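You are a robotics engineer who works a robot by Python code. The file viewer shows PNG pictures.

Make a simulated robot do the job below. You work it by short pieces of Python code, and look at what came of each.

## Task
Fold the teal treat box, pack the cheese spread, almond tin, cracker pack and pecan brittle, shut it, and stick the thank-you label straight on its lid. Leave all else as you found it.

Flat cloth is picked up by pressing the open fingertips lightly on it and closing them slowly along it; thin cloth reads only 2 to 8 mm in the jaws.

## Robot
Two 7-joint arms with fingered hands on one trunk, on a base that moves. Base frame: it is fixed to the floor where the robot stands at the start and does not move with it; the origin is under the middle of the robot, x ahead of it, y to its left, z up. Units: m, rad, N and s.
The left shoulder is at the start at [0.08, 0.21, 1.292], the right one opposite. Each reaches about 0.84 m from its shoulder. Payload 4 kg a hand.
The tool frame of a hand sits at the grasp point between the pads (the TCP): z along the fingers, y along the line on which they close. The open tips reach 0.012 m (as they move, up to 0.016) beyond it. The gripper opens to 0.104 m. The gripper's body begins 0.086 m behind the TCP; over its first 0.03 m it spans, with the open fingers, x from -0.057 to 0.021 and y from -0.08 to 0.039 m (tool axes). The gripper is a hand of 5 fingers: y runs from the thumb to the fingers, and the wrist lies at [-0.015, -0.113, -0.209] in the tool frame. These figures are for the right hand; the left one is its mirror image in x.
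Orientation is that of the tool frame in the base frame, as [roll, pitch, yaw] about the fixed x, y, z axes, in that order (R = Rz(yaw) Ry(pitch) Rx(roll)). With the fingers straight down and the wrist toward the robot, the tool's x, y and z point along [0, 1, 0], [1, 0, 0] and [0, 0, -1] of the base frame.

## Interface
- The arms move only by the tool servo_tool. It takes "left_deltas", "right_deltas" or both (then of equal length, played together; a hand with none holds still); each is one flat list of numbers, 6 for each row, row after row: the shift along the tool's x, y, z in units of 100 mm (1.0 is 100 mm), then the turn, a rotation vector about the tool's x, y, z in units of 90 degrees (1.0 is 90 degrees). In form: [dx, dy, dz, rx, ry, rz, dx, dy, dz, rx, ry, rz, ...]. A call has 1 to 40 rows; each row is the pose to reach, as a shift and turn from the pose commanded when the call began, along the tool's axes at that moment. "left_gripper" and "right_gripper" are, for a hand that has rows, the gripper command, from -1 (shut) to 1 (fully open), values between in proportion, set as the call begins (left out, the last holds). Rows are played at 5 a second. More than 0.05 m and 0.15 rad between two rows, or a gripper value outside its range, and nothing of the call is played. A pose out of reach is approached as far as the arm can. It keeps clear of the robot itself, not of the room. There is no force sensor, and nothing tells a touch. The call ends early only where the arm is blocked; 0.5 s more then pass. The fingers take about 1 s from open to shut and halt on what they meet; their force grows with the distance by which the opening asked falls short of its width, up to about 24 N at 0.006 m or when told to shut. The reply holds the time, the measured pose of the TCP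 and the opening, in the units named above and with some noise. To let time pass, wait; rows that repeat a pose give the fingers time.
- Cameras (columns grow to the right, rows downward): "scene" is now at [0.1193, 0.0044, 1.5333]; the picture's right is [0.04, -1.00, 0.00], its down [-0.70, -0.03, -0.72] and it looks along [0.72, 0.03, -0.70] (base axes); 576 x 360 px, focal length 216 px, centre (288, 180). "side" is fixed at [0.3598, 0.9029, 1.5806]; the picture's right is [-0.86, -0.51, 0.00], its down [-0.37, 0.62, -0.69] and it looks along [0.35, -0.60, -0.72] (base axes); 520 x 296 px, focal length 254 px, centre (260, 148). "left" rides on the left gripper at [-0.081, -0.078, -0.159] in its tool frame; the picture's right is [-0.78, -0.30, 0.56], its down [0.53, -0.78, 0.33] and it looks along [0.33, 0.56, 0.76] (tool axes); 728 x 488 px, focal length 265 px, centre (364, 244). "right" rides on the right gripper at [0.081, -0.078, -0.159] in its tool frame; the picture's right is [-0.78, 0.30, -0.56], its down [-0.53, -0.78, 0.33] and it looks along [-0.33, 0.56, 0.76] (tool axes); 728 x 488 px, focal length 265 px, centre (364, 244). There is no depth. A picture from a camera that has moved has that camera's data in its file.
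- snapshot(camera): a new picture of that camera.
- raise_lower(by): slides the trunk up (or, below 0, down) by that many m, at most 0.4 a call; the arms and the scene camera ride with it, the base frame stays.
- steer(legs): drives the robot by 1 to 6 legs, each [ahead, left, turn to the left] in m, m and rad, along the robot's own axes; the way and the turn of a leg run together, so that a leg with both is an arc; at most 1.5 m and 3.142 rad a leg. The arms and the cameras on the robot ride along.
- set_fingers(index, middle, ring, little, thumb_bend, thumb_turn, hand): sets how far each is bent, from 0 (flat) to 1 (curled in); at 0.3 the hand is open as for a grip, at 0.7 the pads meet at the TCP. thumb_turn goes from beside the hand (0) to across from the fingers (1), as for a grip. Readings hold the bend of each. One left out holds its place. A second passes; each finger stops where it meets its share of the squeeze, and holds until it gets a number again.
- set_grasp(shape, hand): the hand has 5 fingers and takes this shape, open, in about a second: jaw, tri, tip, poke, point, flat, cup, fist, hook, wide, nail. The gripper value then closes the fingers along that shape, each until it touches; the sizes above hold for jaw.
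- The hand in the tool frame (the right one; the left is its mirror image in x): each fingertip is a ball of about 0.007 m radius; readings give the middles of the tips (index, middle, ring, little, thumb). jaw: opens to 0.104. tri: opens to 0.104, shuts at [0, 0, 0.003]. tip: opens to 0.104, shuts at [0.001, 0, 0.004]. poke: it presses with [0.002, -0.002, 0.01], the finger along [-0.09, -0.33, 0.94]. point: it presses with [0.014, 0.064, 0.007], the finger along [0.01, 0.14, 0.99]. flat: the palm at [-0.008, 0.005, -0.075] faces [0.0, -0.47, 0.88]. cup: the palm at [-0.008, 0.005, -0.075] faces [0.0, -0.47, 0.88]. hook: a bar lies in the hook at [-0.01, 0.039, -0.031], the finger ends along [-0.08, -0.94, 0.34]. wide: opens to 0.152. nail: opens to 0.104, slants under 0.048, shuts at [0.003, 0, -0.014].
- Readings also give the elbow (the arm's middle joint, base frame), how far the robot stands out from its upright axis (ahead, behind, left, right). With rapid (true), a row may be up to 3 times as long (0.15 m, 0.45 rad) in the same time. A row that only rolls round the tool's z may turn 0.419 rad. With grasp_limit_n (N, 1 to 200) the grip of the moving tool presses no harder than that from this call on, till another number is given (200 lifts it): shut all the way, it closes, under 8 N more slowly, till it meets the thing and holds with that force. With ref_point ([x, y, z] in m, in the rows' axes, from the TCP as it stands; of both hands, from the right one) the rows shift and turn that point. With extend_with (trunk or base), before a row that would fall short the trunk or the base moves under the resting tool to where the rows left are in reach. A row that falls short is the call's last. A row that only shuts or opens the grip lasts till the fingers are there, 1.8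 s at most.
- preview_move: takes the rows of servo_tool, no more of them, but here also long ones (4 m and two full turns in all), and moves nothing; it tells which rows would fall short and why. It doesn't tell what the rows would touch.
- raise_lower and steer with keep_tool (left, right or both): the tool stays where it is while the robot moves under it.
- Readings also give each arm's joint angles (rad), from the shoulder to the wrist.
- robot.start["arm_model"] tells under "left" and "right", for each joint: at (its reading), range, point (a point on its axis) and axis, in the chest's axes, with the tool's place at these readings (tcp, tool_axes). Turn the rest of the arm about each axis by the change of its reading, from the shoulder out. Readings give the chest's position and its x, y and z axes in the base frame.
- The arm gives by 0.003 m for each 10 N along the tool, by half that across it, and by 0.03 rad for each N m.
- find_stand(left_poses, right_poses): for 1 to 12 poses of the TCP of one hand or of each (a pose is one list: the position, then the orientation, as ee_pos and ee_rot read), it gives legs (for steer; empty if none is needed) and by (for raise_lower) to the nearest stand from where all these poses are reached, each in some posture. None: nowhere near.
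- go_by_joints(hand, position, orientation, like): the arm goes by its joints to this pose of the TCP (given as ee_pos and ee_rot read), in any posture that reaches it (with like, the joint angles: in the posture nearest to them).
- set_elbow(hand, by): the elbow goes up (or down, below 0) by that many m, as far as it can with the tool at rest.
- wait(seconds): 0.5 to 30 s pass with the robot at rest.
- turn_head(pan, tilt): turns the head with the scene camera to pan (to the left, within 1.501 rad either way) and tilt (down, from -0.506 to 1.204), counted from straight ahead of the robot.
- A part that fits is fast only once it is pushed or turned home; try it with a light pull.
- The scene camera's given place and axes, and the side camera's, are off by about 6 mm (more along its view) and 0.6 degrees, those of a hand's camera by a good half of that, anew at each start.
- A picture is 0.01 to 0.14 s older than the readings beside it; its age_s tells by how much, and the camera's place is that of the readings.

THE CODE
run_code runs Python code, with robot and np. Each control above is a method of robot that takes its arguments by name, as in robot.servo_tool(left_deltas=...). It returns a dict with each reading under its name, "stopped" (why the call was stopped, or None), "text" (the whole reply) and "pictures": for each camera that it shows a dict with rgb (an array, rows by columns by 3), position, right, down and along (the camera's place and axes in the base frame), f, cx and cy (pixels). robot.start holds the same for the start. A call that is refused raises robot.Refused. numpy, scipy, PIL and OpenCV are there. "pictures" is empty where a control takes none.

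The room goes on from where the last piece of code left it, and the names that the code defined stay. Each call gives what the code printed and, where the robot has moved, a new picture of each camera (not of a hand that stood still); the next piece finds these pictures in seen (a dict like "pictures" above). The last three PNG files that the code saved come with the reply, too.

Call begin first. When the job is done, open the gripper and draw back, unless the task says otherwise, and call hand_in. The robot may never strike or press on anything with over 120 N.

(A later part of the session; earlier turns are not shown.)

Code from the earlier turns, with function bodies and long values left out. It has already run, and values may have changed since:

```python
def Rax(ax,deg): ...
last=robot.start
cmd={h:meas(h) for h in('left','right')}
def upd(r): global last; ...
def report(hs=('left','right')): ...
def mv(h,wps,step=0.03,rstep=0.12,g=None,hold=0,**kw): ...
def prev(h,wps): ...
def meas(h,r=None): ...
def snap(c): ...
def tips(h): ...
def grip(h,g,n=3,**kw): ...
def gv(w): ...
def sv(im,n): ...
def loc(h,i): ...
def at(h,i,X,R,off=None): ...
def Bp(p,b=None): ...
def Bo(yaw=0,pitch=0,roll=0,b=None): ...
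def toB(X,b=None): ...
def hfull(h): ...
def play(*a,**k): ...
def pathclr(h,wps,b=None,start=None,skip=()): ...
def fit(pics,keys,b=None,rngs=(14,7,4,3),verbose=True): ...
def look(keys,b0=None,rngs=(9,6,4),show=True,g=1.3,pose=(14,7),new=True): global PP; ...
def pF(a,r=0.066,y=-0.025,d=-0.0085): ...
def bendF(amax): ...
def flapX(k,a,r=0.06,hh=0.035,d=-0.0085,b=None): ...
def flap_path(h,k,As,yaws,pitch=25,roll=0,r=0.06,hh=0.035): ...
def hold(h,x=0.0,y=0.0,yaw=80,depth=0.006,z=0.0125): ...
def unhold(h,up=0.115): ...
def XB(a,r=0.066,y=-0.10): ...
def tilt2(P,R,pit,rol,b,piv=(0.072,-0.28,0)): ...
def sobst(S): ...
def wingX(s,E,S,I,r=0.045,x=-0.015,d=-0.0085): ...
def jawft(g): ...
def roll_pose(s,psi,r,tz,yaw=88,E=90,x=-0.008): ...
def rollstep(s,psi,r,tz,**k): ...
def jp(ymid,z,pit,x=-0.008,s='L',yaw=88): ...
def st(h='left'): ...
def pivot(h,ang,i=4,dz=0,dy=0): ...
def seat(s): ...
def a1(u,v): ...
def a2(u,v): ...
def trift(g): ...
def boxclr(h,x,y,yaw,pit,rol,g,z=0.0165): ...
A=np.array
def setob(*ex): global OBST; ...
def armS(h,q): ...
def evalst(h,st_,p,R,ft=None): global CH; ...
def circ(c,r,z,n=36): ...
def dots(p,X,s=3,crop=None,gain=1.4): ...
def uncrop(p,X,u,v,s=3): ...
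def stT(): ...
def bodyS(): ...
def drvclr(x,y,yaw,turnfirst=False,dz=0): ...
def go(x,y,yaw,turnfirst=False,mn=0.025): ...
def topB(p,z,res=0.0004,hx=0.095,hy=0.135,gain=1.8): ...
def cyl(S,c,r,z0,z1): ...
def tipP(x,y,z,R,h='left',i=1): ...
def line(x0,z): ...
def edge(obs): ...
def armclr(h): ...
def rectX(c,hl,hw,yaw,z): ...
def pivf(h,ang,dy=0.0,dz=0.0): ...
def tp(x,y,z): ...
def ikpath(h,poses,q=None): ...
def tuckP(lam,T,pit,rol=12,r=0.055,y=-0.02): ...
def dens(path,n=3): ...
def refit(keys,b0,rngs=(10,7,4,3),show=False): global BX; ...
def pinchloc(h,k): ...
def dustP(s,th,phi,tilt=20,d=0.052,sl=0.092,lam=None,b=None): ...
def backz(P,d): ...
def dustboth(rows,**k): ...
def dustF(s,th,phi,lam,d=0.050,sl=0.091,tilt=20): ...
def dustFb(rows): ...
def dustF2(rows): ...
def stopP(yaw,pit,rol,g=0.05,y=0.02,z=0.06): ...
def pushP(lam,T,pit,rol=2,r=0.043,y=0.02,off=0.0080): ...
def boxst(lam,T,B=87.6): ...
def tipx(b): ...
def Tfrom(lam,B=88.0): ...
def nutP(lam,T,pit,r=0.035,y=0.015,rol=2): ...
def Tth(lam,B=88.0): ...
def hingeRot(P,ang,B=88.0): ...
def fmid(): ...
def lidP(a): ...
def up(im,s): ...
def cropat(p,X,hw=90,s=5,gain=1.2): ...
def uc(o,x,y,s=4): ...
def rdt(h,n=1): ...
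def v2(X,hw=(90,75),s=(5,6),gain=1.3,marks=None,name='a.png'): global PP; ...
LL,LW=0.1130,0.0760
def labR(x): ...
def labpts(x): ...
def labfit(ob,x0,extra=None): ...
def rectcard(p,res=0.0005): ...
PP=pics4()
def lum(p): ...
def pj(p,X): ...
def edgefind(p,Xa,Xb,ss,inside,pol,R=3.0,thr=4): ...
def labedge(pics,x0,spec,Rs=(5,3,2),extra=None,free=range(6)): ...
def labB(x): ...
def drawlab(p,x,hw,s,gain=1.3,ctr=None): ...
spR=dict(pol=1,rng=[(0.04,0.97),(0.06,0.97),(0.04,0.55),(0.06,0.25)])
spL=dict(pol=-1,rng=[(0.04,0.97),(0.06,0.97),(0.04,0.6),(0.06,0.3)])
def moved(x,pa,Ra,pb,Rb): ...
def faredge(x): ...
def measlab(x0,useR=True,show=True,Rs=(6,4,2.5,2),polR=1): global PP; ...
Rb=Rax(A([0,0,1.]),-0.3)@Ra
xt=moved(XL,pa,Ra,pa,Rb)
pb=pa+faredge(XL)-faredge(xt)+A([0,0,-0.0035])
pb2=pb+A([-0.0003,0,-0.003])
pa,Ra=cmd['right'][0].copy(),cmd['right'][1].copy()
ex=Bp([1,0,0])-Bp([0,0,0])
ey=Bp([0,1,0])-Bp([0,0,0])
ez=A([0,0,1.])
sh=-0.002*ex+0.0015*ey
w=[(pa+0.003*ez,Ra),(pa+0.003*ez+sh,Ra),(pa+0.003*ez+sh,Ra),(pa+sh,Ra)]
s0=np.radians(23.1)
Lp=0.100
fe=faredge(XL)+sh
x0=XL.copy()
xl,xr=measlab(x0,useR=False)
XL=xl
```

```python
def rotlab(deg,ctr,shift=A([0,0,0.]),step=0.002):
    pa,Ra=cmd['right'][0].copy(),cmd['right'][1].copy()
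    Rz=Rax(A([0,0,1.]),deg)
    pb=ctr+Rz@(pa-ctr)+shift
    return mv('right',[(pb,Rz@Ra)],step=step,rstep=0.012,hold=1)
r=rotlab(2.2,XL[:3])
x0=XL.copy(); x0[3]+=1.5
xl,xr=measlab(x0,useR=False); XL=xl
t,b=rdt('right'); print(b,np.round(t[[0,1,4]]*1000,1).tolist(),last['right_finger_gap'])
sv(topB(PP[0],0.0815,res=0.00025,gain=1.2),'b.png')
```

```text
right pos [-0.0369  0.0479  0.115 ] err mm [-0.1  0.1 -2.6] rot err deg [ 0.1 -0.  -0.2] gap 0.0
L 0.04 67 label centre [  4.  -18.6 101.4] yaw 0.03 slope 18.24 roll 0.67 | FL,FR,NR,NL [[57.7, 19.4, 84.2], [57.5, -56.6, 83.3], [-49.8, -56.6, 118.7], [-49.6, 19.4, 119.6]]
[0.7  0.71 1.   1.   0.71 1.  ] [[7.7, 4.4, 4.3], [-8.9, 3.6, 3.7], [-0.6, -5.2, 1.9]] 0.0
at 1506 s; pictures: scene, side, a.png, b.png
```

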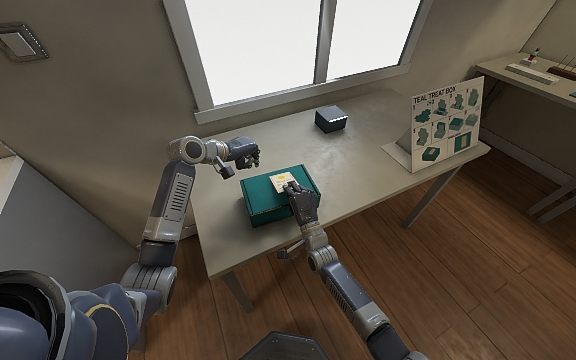

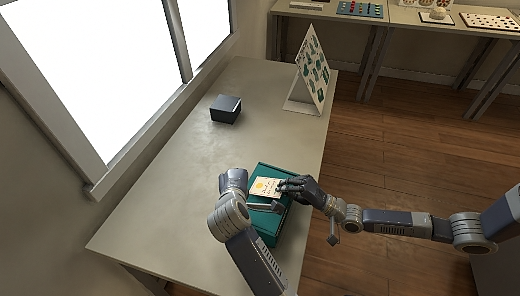

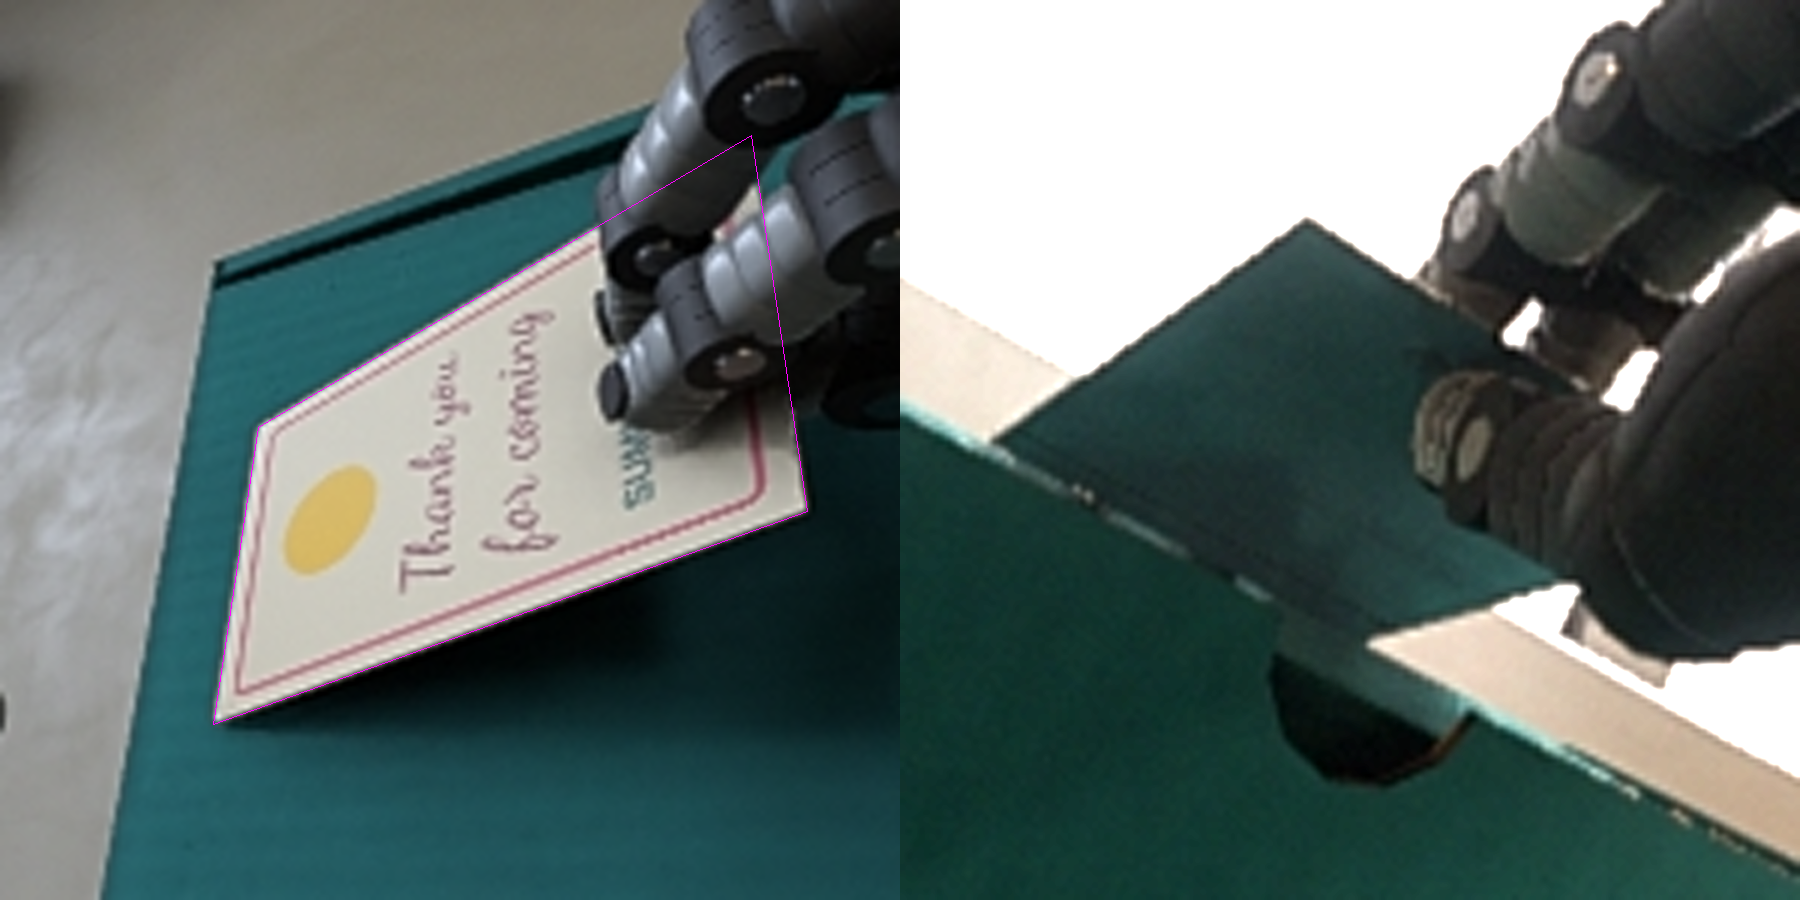

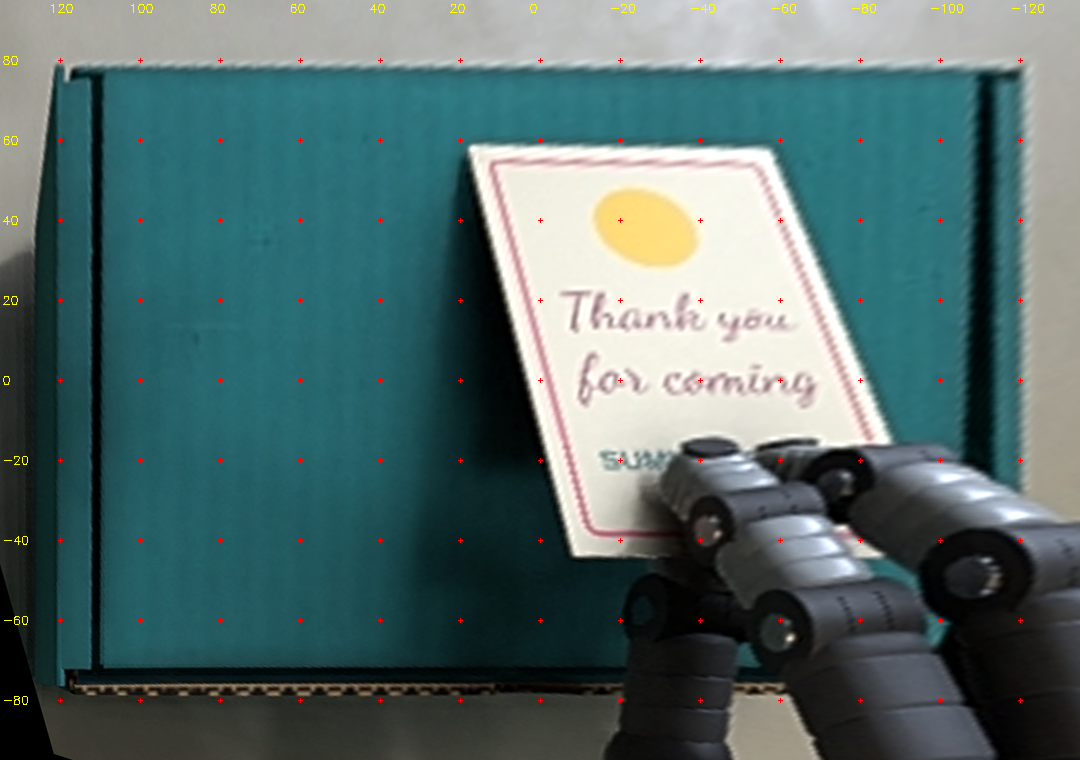

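```python
print(loc('left',0))
RL=Bo(-65,20,0)
PIN=Bp([0.0525,-0.0186,0.0915])
wl=[(at('left',0,PIN+A([0,0.02,0.045]),RL),RL),(at('left',0,PIN+A([0,0,0.022]),RL),RL)]
prev('left',wl); print(pathclr('left',wl))
def hhclr():
    a=A(hfull('left')) ; b=A(hfull('right'))
    d=np.linalg.norm(a[:,None,:3]-b[None,:,:3],axis=2)-a[:,None,3]-b[None,:,3]
    return d.min()
r=mv('left',wl,step=0.012)
print(toB(tips('left')[0]),armclr('left'))
try: print(hhclr())
except Exception as e: print(e)
r=mv('left',[(at('left',0,PIN+A([0,0,0.012]),RL),RL)],step=0.004,hold=1)
print(toB(tips('left')[0]))
xl,xr=measlab(XL,useR=False)
```

```text
[-0.0016  0.0009  0.0036]
Traceback (most recent call last):
  File "code238", line 5, in <module>
    prev('left',wl); print(pathclr('left',wl))
    ~~~~^^^^^^^^^^^
  File "code3", line 63, in prev
    ps=[(np.array(p,float),R) for p,R in wps]
         ~~~~~~~~^^^^^^^^^
ValueError: setting an array element with a sequence. The requested array has an inhomogeneous shape after 2 dimensions. The detected shape was (2, 3) + inhomogeneous part.
at 1506 s; pictures: none, as the robot has not moved
```

```python
wl=[at('left',0,PIN+A([0,0.02,0.045]),RL),at('left',0,PIN+A([0,0,0.022]),RL)]
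prev('left',wl); print(pathclr('left',wl))
def hhclr():
    a=A(hfull('left')) ; b=A(hfull('right'))
    d=np.linalg.norm(a[:,None,:3]-b[None,:,:3],axis=2)-a[:,None,3]-b[None,:,3]
    return d.min()
r=mv('left',wl,step=0.012)
print(toB(tips('left')[0]),armclr('left'),loc('left',0))
try: print(hhclr())
except Exception as e: print(e)
r=mv('left',[at('left',0,PIN+A([0,0,0.012]),RL)],step=0.004,hold=1)
print(toB(tips('left')[0]))
xl,xr=measlab(XL,useR=False)
```

```text
every row is in reach
left fingertips at the last pose, as now bent (base frame): [[0.634, 0.492, 0.913], [0.631, 0.516, 0.959], [0.642, 0.529, 0.965], [0.65, 0.538, 0.97], [0.62, 0.505, 0.953]]
(np.float64(0.03374055623104074), (11, 12, 'index3', 'box'), np.float64(0.05920418482407726))
left pos [0.0558 0.0432 0.1162] err mm [-0.2  0.1 -0.4] rot err deg [0.  0.1 0.2] gap 0.0001
[ 0.0523 -0.0185  0.1131] 0.125 [-0.0016  0.0009  0.0036]
setting an array element with a sequence. The requested array has an inhomogeneous shape after 2 dimensions. The detected shape was (2, 140) + inhomogeneous part.
left pos [0.0552 0.0438 0.1052] err mm [-0.8  0.6 -1.4] rot err deg [0.  0.  0.2] gap 0.0001
[ 0.0516 -0.018   0.1021]
L 0.05 67 label centre [  3.4 -20.3  99.6] yaw 0.14 slope 18.19 roll 0.49 | FL,FR,NR,NL [[57.1, 17.8, 82.2], [57.1, -58.2, 81.6], [-50.3, -58.5, 116.9], [-50.2, 17.5, 117.5]]
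at 1510 s; pictures: scene, left, side, a.png
```

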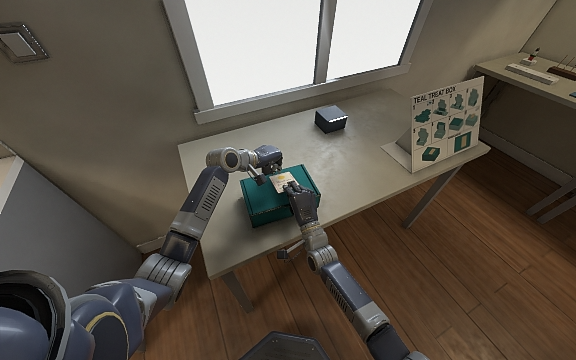

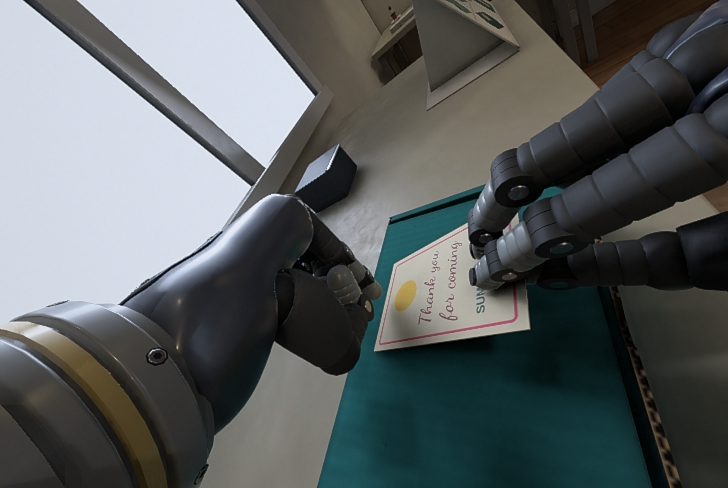

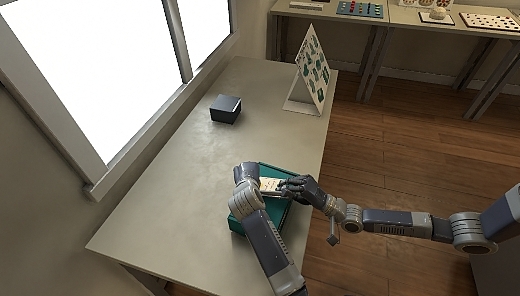

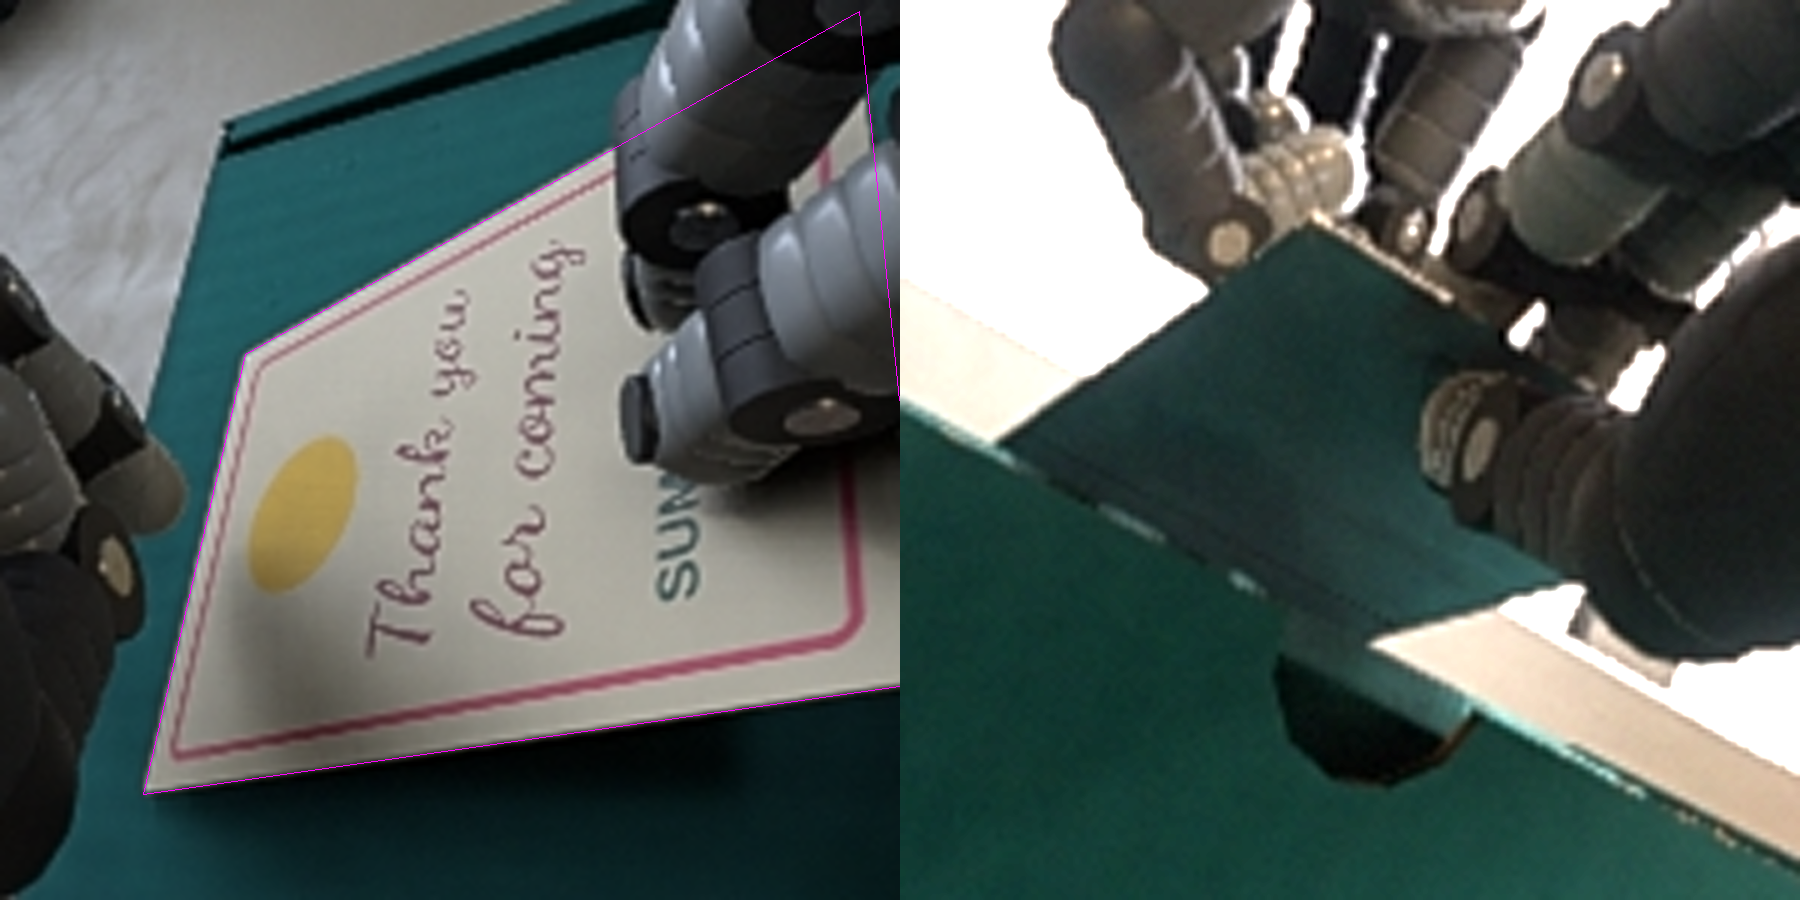

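```python
XL=xl
def balld(x):
    p=PP[0]; 
    pm,Rm=meas('left'); b=pm+Rm@loc('left',0)
    q=labR(x).T@(b-x[:3]); print('   ball in label mm',np.round(q*1000,1),'ball box',np.round(toB(b)*1000,1),'loc',loc('left',0)); return q
PL0=cmd['left'][0].copy()-0.0012*ey
for dz in (0.007,0.009,0.0105,0.012):
    r=mv('left',[(PL0-dz*ez,RL)],step=0.002,hold=1)
    xl,_=measlab(XL,useR=False,show=(dz==0.012)); q=balld(xl)
```

```text
left pos [0.0567 0.0419 0.0993] err mm [ 0.8 -0.  -0.3] rot err deg [-0.   0.1  0.2] gap 0.0001
L 0.06 67 label centre [  3.  -22.4  99.9] yaw 0.03 slope 18.34 roll 0.36 | FL,FR,NR,NL [[56.7, 15.6, 82.3], [56.6, -60.4, 81.9], [-50.7, -60.5, 117.4], [-50.6, 15.5, 117.9]]
   ball in label mm [49.   2.8 12.6] ball box [ 53.4 -19.7  96.4] loc [-0.0016  0.0009  0.0036]
left pos [0.057  0.0419 0.0976] err mm [ 1.1 -0.1  0. ] rot err deg [0.  0.  0.2] gap 0.0001
L 0.08 65 label centre [  3.4 -20.9 100.4] yaw 0.22 slope 18.17 roll 0.38 | FL,FR,NR,NL [[57.0, 17.3, 83.0], [57.2, -58.7, 82.5], [-50.2, -59.1, 117.8], [-50.3, 16.9, 118.2]]
   ball in label mm [48.2  1.3  9. ] ball box [ 52.  -19.5  93.9] loc [-0.0016  0.0009  0.0036]
left pos [0.0559 0.0426 0.0951] err mm [ 0.   0.6 -1. ] rot err deg [0.  0.  0.2] gap 0.0001
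L 0.1 65 label centre [  3.4 -21.1  99.9] yaw 0.11 slope 18.23 roll 0.41 | FL,FR,NR,NL [[57.1, 17.0, 82.5], [57.0, -59.0, 82.0], [-50.3, -59.2, 117.3], [-50.3, 16.8, 117.9]]
   ball in label mm [49.1  1.8  7.6] ball box [ 52.4 -19.2  91.8] loc [-0.0016  0.0009  0.0036]
left pos [0.0555 0.0404 0.0946] err mm [-0.4 -1.5  0. ] rot err deg [0.  0.  0.2] gap 0.0001
L 0.09 63 label centre [  1.1 -22.3  99.7] yaw 0.03 slope 18.33 roll 0.32 | FL,FR,NR,NL [[54.8, 15.7, 82.2], [54.7, -60.3, 81.8], [-52.6, -60.3, 117.3], [-52.5, 15.7, 117.7]]
   ball in label mm [51.1  1.2  8.3] ball box [ 52.2 -21.1  91.5] loc [-0.0016  0.0009  0.0036]
at 1515 s; pictures: scene, left, side, a.png
```

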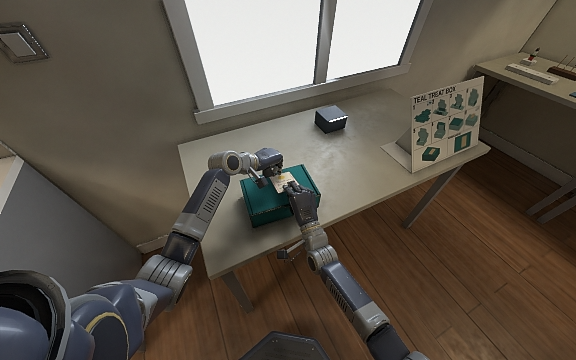

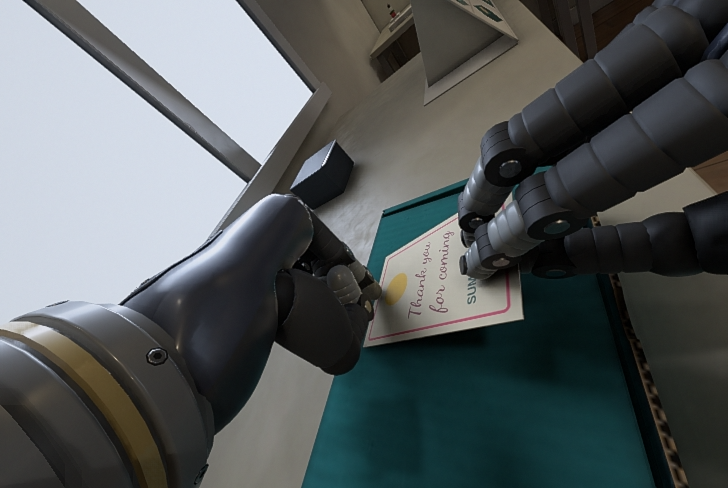

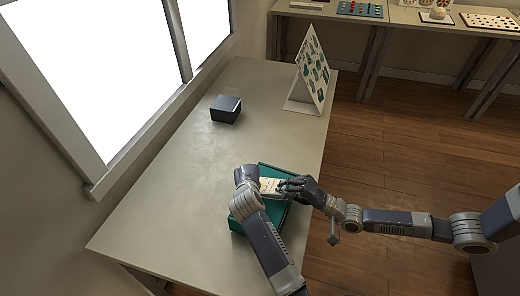

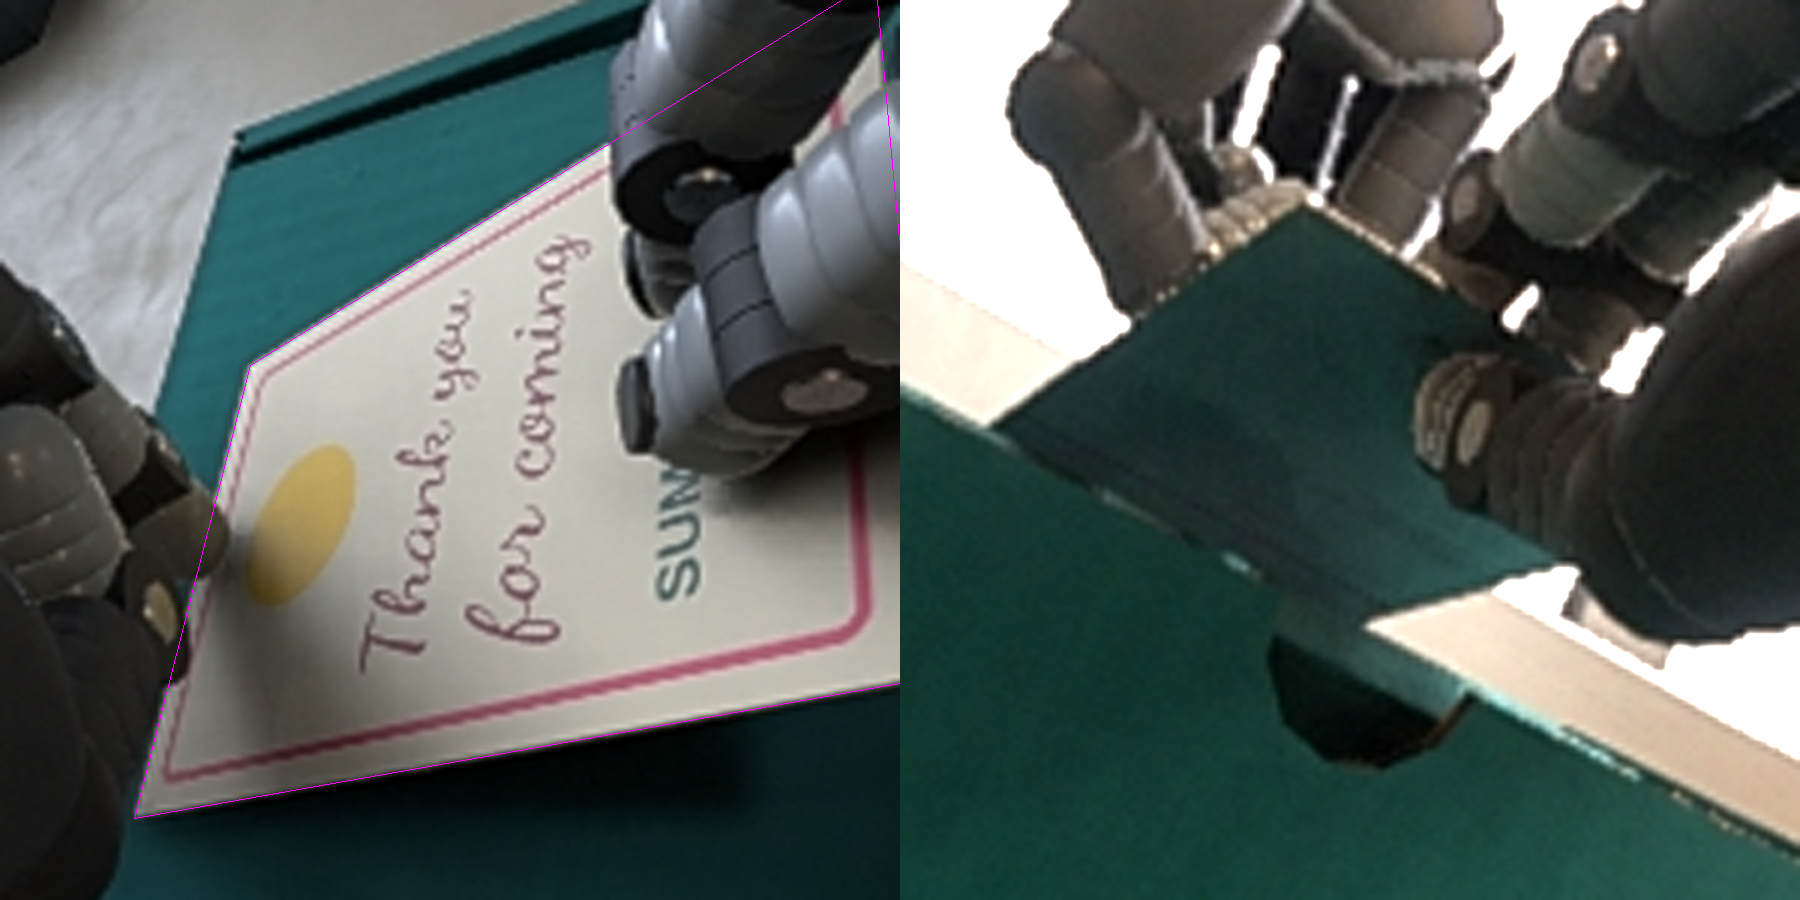

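```python
def camR(p): return A([p['right'],p['down'],p['along']]).T
bs=[]
for i in range(5):
    r=robot.wait(seconds=0.5); upd(r); p=snap('left'); pm,Rm=meas('left')
    bs.append(camR(p).T@(pm+Rm@loc('left',0)-p['position']))
bcam=np.mean(bs,0); print(np.round(A(bs)*1000,1))
def balld(x):
    p=PP[0]; b=p['position']+camR(p)@bcam
    q=labR(x).T@(b-x[:3]); print('   ball in label mm',np.round(q*1000,2),'ball box',np.round(toB(b)*1000,1),'loc',loc('left',0)); return q
spL=dict(pol=-1,rng=[(0.04,0.97),(0.66,0.97),(0.04,0.55),(0.06,0.3)])
xl,_=measlab(xl,useR=False,show=False); q=balld(xl)
for dz in (0.013,0.014):
    r=mv('left',[(PL0-dz*ez,RL)],step=0.002,hold=1)
    xl,_=measlab(xl,useR=False,show=(dz==0.014)); q=balld(xl)
```

```text
[[  4.1  35.3 194.3]
 [  4.1  35.3 194.3]
 [  4.1  35.3 194.3]
 [  4.1  35.3 194.3]
 [  4.1  35.3 194.3]]
L 0.09 51 label centre [  0.4 -21.5 101.1] yaw -0.07 slope 18.5 roll 1.02 | FL,FR,NR,NL [[54.3, 16.4, 83.8], [53.8, -59.6, 82.5], [-53.4, -59.5, 118.4], [-52.9, 16.5, 119.7]]
   ball in label mm [52.14  0.48  7.34] ball box [ 52.2 -21.2  91.5] loc [-0.0016  0.0009  0.0036]
left pos [0.0555 0.0405 0.0946] err mm [-0.4 -1.4  1. ] rot err deg [0.  0.  0.2] gap 0.0001
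L 0.07 51 label centre [  0.4 -21.5 101.2] yaw -0.08 slope 18.52 roll 1.05 | FL,FR,NR,NL [[54.2, 16.4, 83.9], [53.7, -59.6, 82.6], [-53.5, -59.4, 118.5], [-52.9, 16.6, 119.8]]
   ball in label mm [52.21  0.45  7.28] ball box [ 52.2 -21.2  91.5] loc [-0.0016  0.0009  0.0036]
left pos [0.0555 0.0428 0.0925] err mm [-0.4  0.8 -0.1] rot err deg [0.  0.  0.2] gap 0.0001
L 0.06 51 label centre [  1.6 -20.3 100.9] yaw 0.04 slope 18.54 roll 0.82 | FL,FR,NR,NL [[55.3, 17.7, 83.4], [55.0, -58.2, 82.4], [-52.2, -58.3, 118.3], [-51.9, 17.7, 119.4]]
   ball in label mm [51.86  1.75  6.64] ball box [ 52.8 -18.6  90.7] loc [-0.0016  0.0009  0.0036]
at 1520 s; pictures: scene, side, a.png
```

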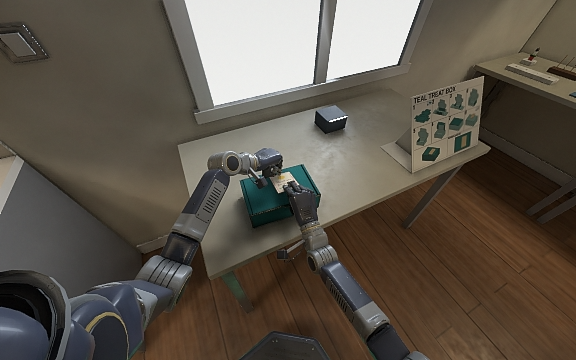

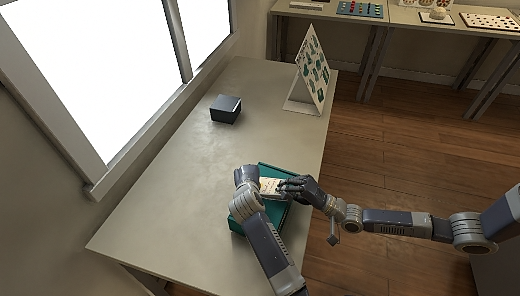

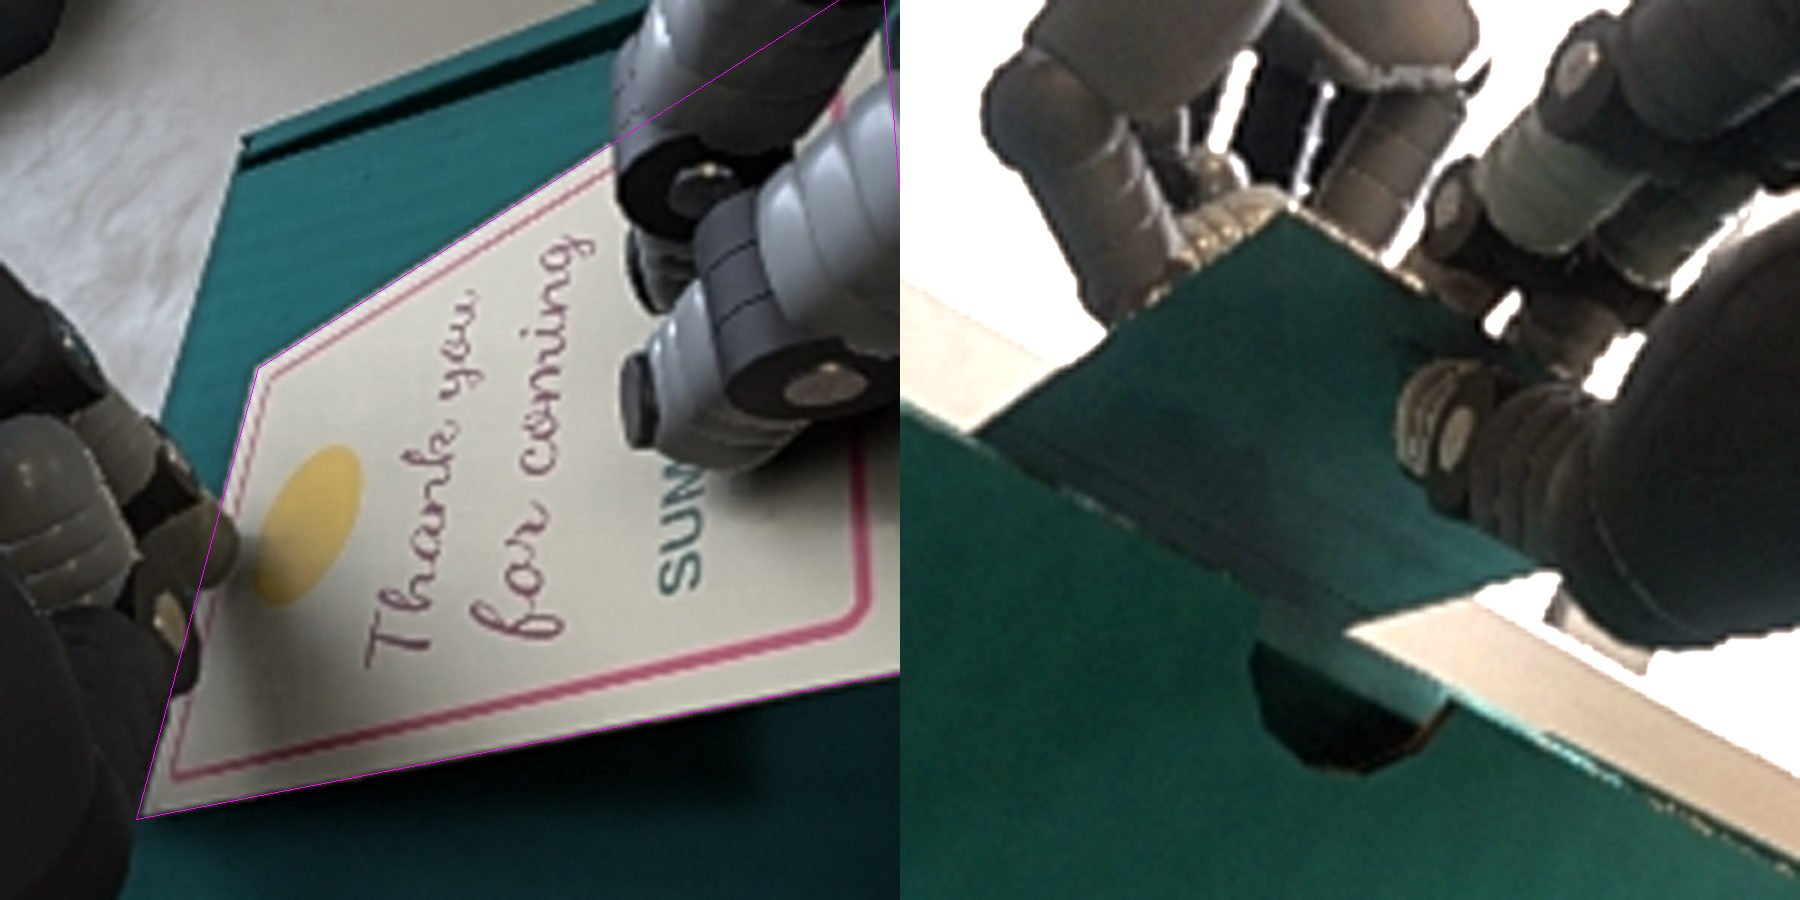

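```python
r=mv('left',[(PL0-0.0155*ez,RL)],step=0.002,hold=1)
xl,_=measlab(xl,useR=False); q=balld(xl)
print(last['left_bend'])
sv(topB(PP[0],0.0815,res=0.00025,gain=1.3),'b.png')
```

```text
left pos [0.0554 0.0422 0.0907] err mm [-0.6  0.3 -0.4] rot err deg [-0.1 -0.1  0.2] gap 0.0001
L 0.06 50 label centre [  1.7 -20.2 100.2] yaw 0.07 slope 18.41 roll 0.58 | FL,FR,NR,NL [[55.4, 17.8, 82.7], [55.3, -58.2, 82.0], [-52.0, -58.3, 117.7], [-51.8, 17.7, 118.4]]
   ball in label mm [51.83  2.37  6.22] ball box [ 52.9 -17.9  89.8] loc [-0.0016  0.0009  0.0036]
[0.71, 0.93, 0.95, 0.96, 1.0, 1.0]
at 1521 s; pictures: scene, side, a.png, b.png
```

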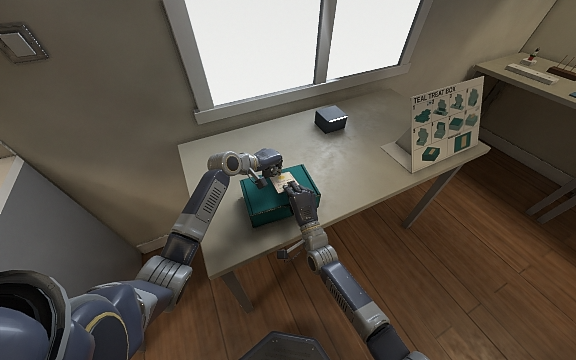

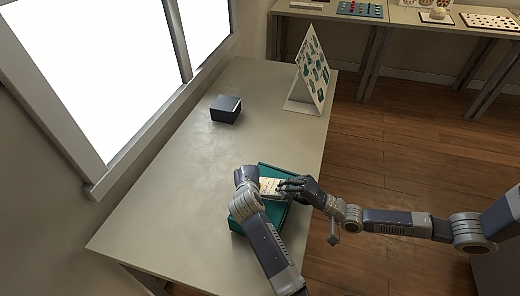

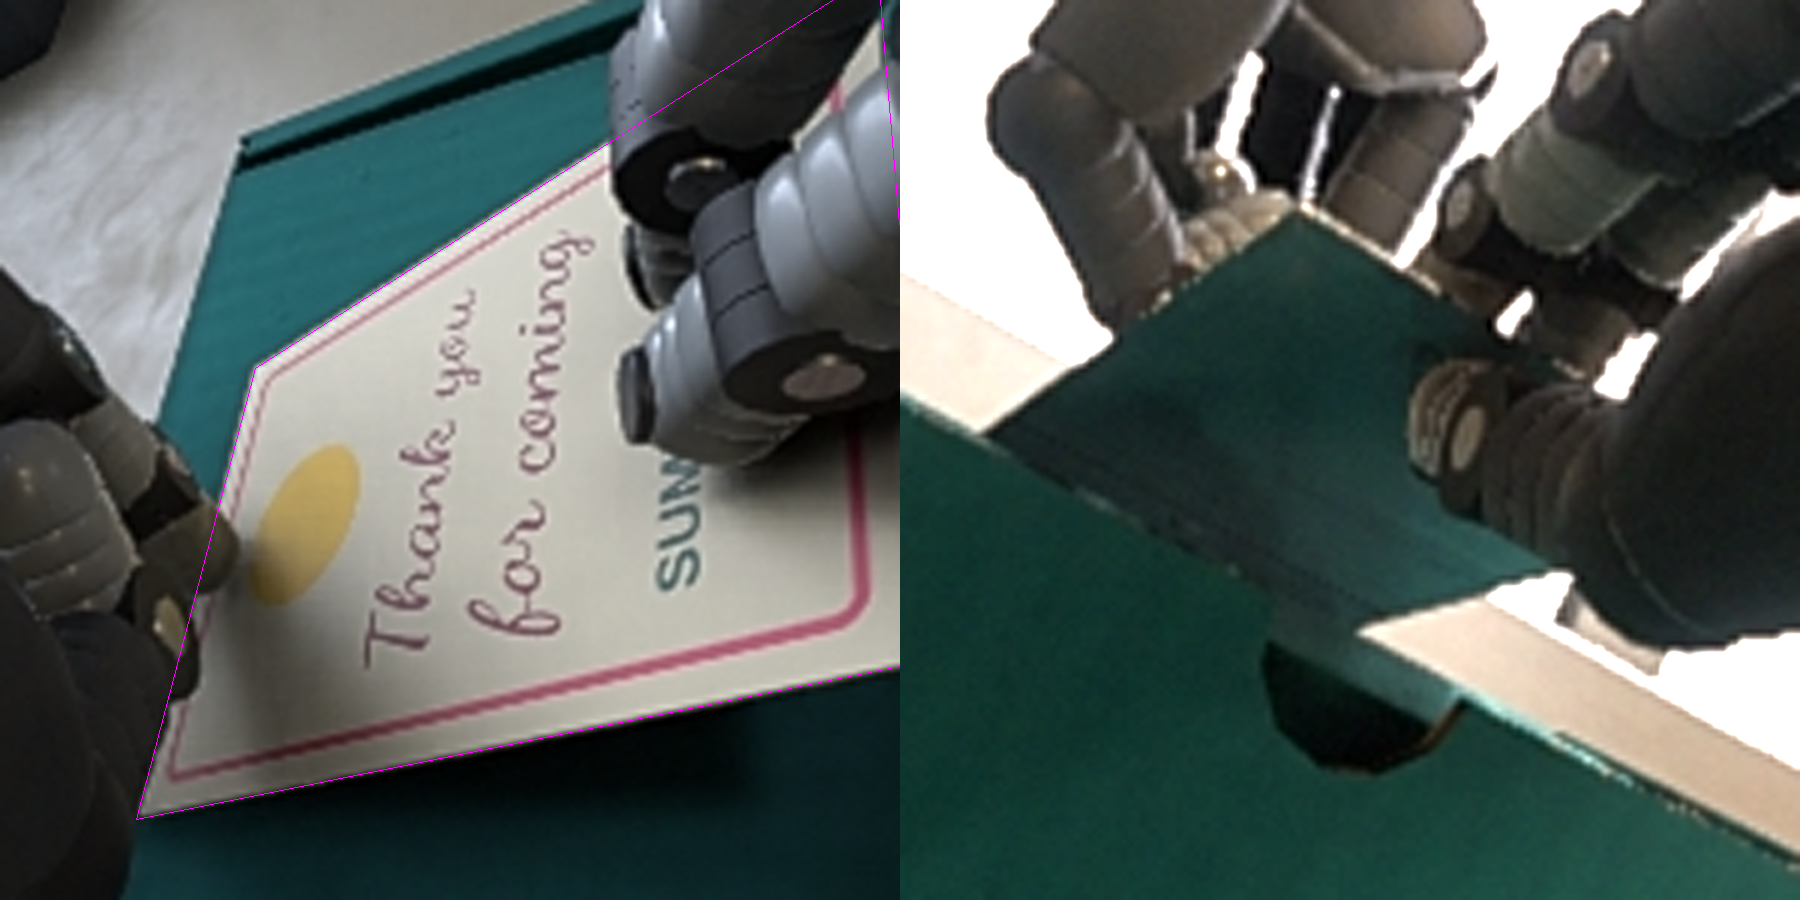

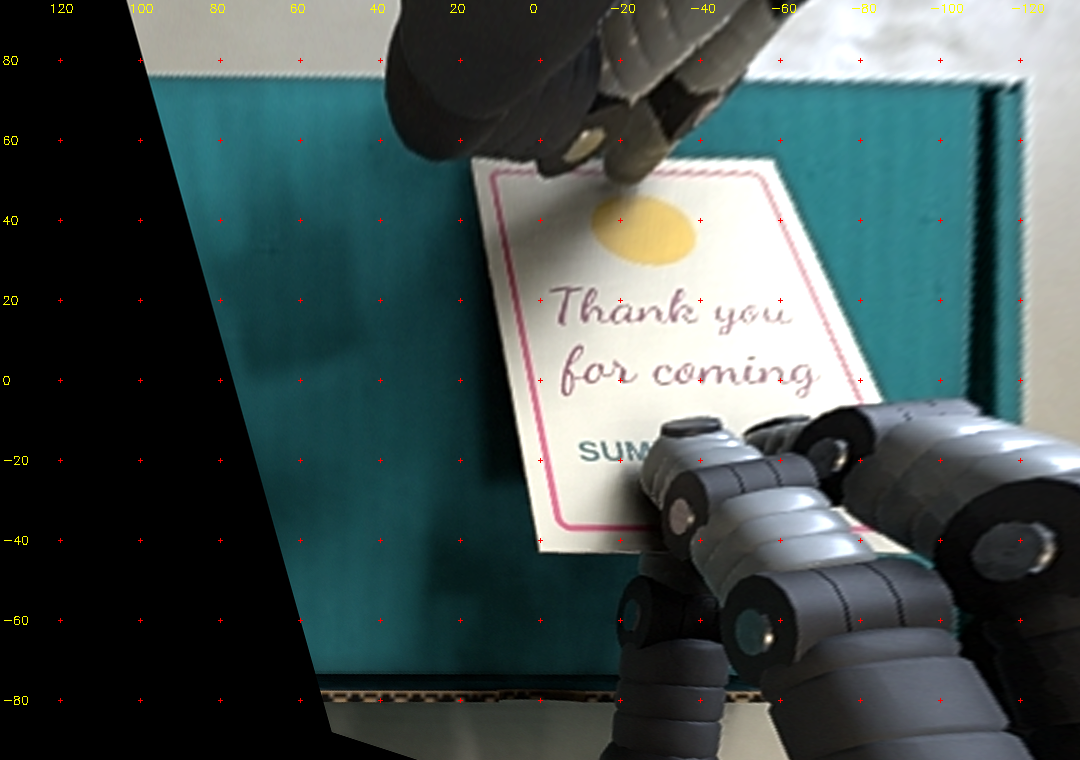

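```python
print(np.round(A([toB(t) for t in tips('right')[[0,1,4]]])*1000,1))
grip('right',gv(0.009),n=4)
print(np.round(A([toB(t) for t in tips('right')[[0,1,4]]])*1000,1),last['right_finger_gap']); report()
x0=xl.copy(); fe=faredge(xl); x0[4]=15.5; x0[:3]=fe-labR(x0)@A([LL/2,0,0])
xl,_=measlab(x0,useR=False,Rs=(9,6,4,2.5,2)); q=balld(xl)
sv(topB(PP[0],0.0815,res=0.00025,gain=1.3),'b.png')
```

```text
[[-35.   -9.4 118.1]
 [-35.7 -26.  117.4]
 [-39.7 -18.4 108.1]]
[[-33.8  -9.6 123.2]
 [-33.5 -26.  123.1]
 [-42.1 -18.3 103.3]] 0.0079
left pos [0.0554 0.0424 0.0905] err mm [-0.5  0.5 -0.6] rot err deg [-0.1 -0.1  0.2] gap 0.0001
right pos [-0.0372  0.0478  0.115 ] err mm [-0.3 -0.1 -2.6] rot err deg [ 0.1 -0.  -0.3] gap 0.0079
L 0.06 51 label centre [  1.5 -19.   98.4] yaw -0.5 slope 16.7 roll 0.77 | FL,FR,NR,NL [[56.1, 18.5, 82.7], [55.2, -57.5, 81.7], [-53.0, -56.5, 114.2], [-52.1, 19.4, 115.2]]
   ball in label mm [53.46  0.74  6.04] ball box [ 54.5 -18.8  88.9] loc [-0.0028 -0.0025  0.0023]
at 1523 s; pictures: scene, right, side, a.png, b.png
```

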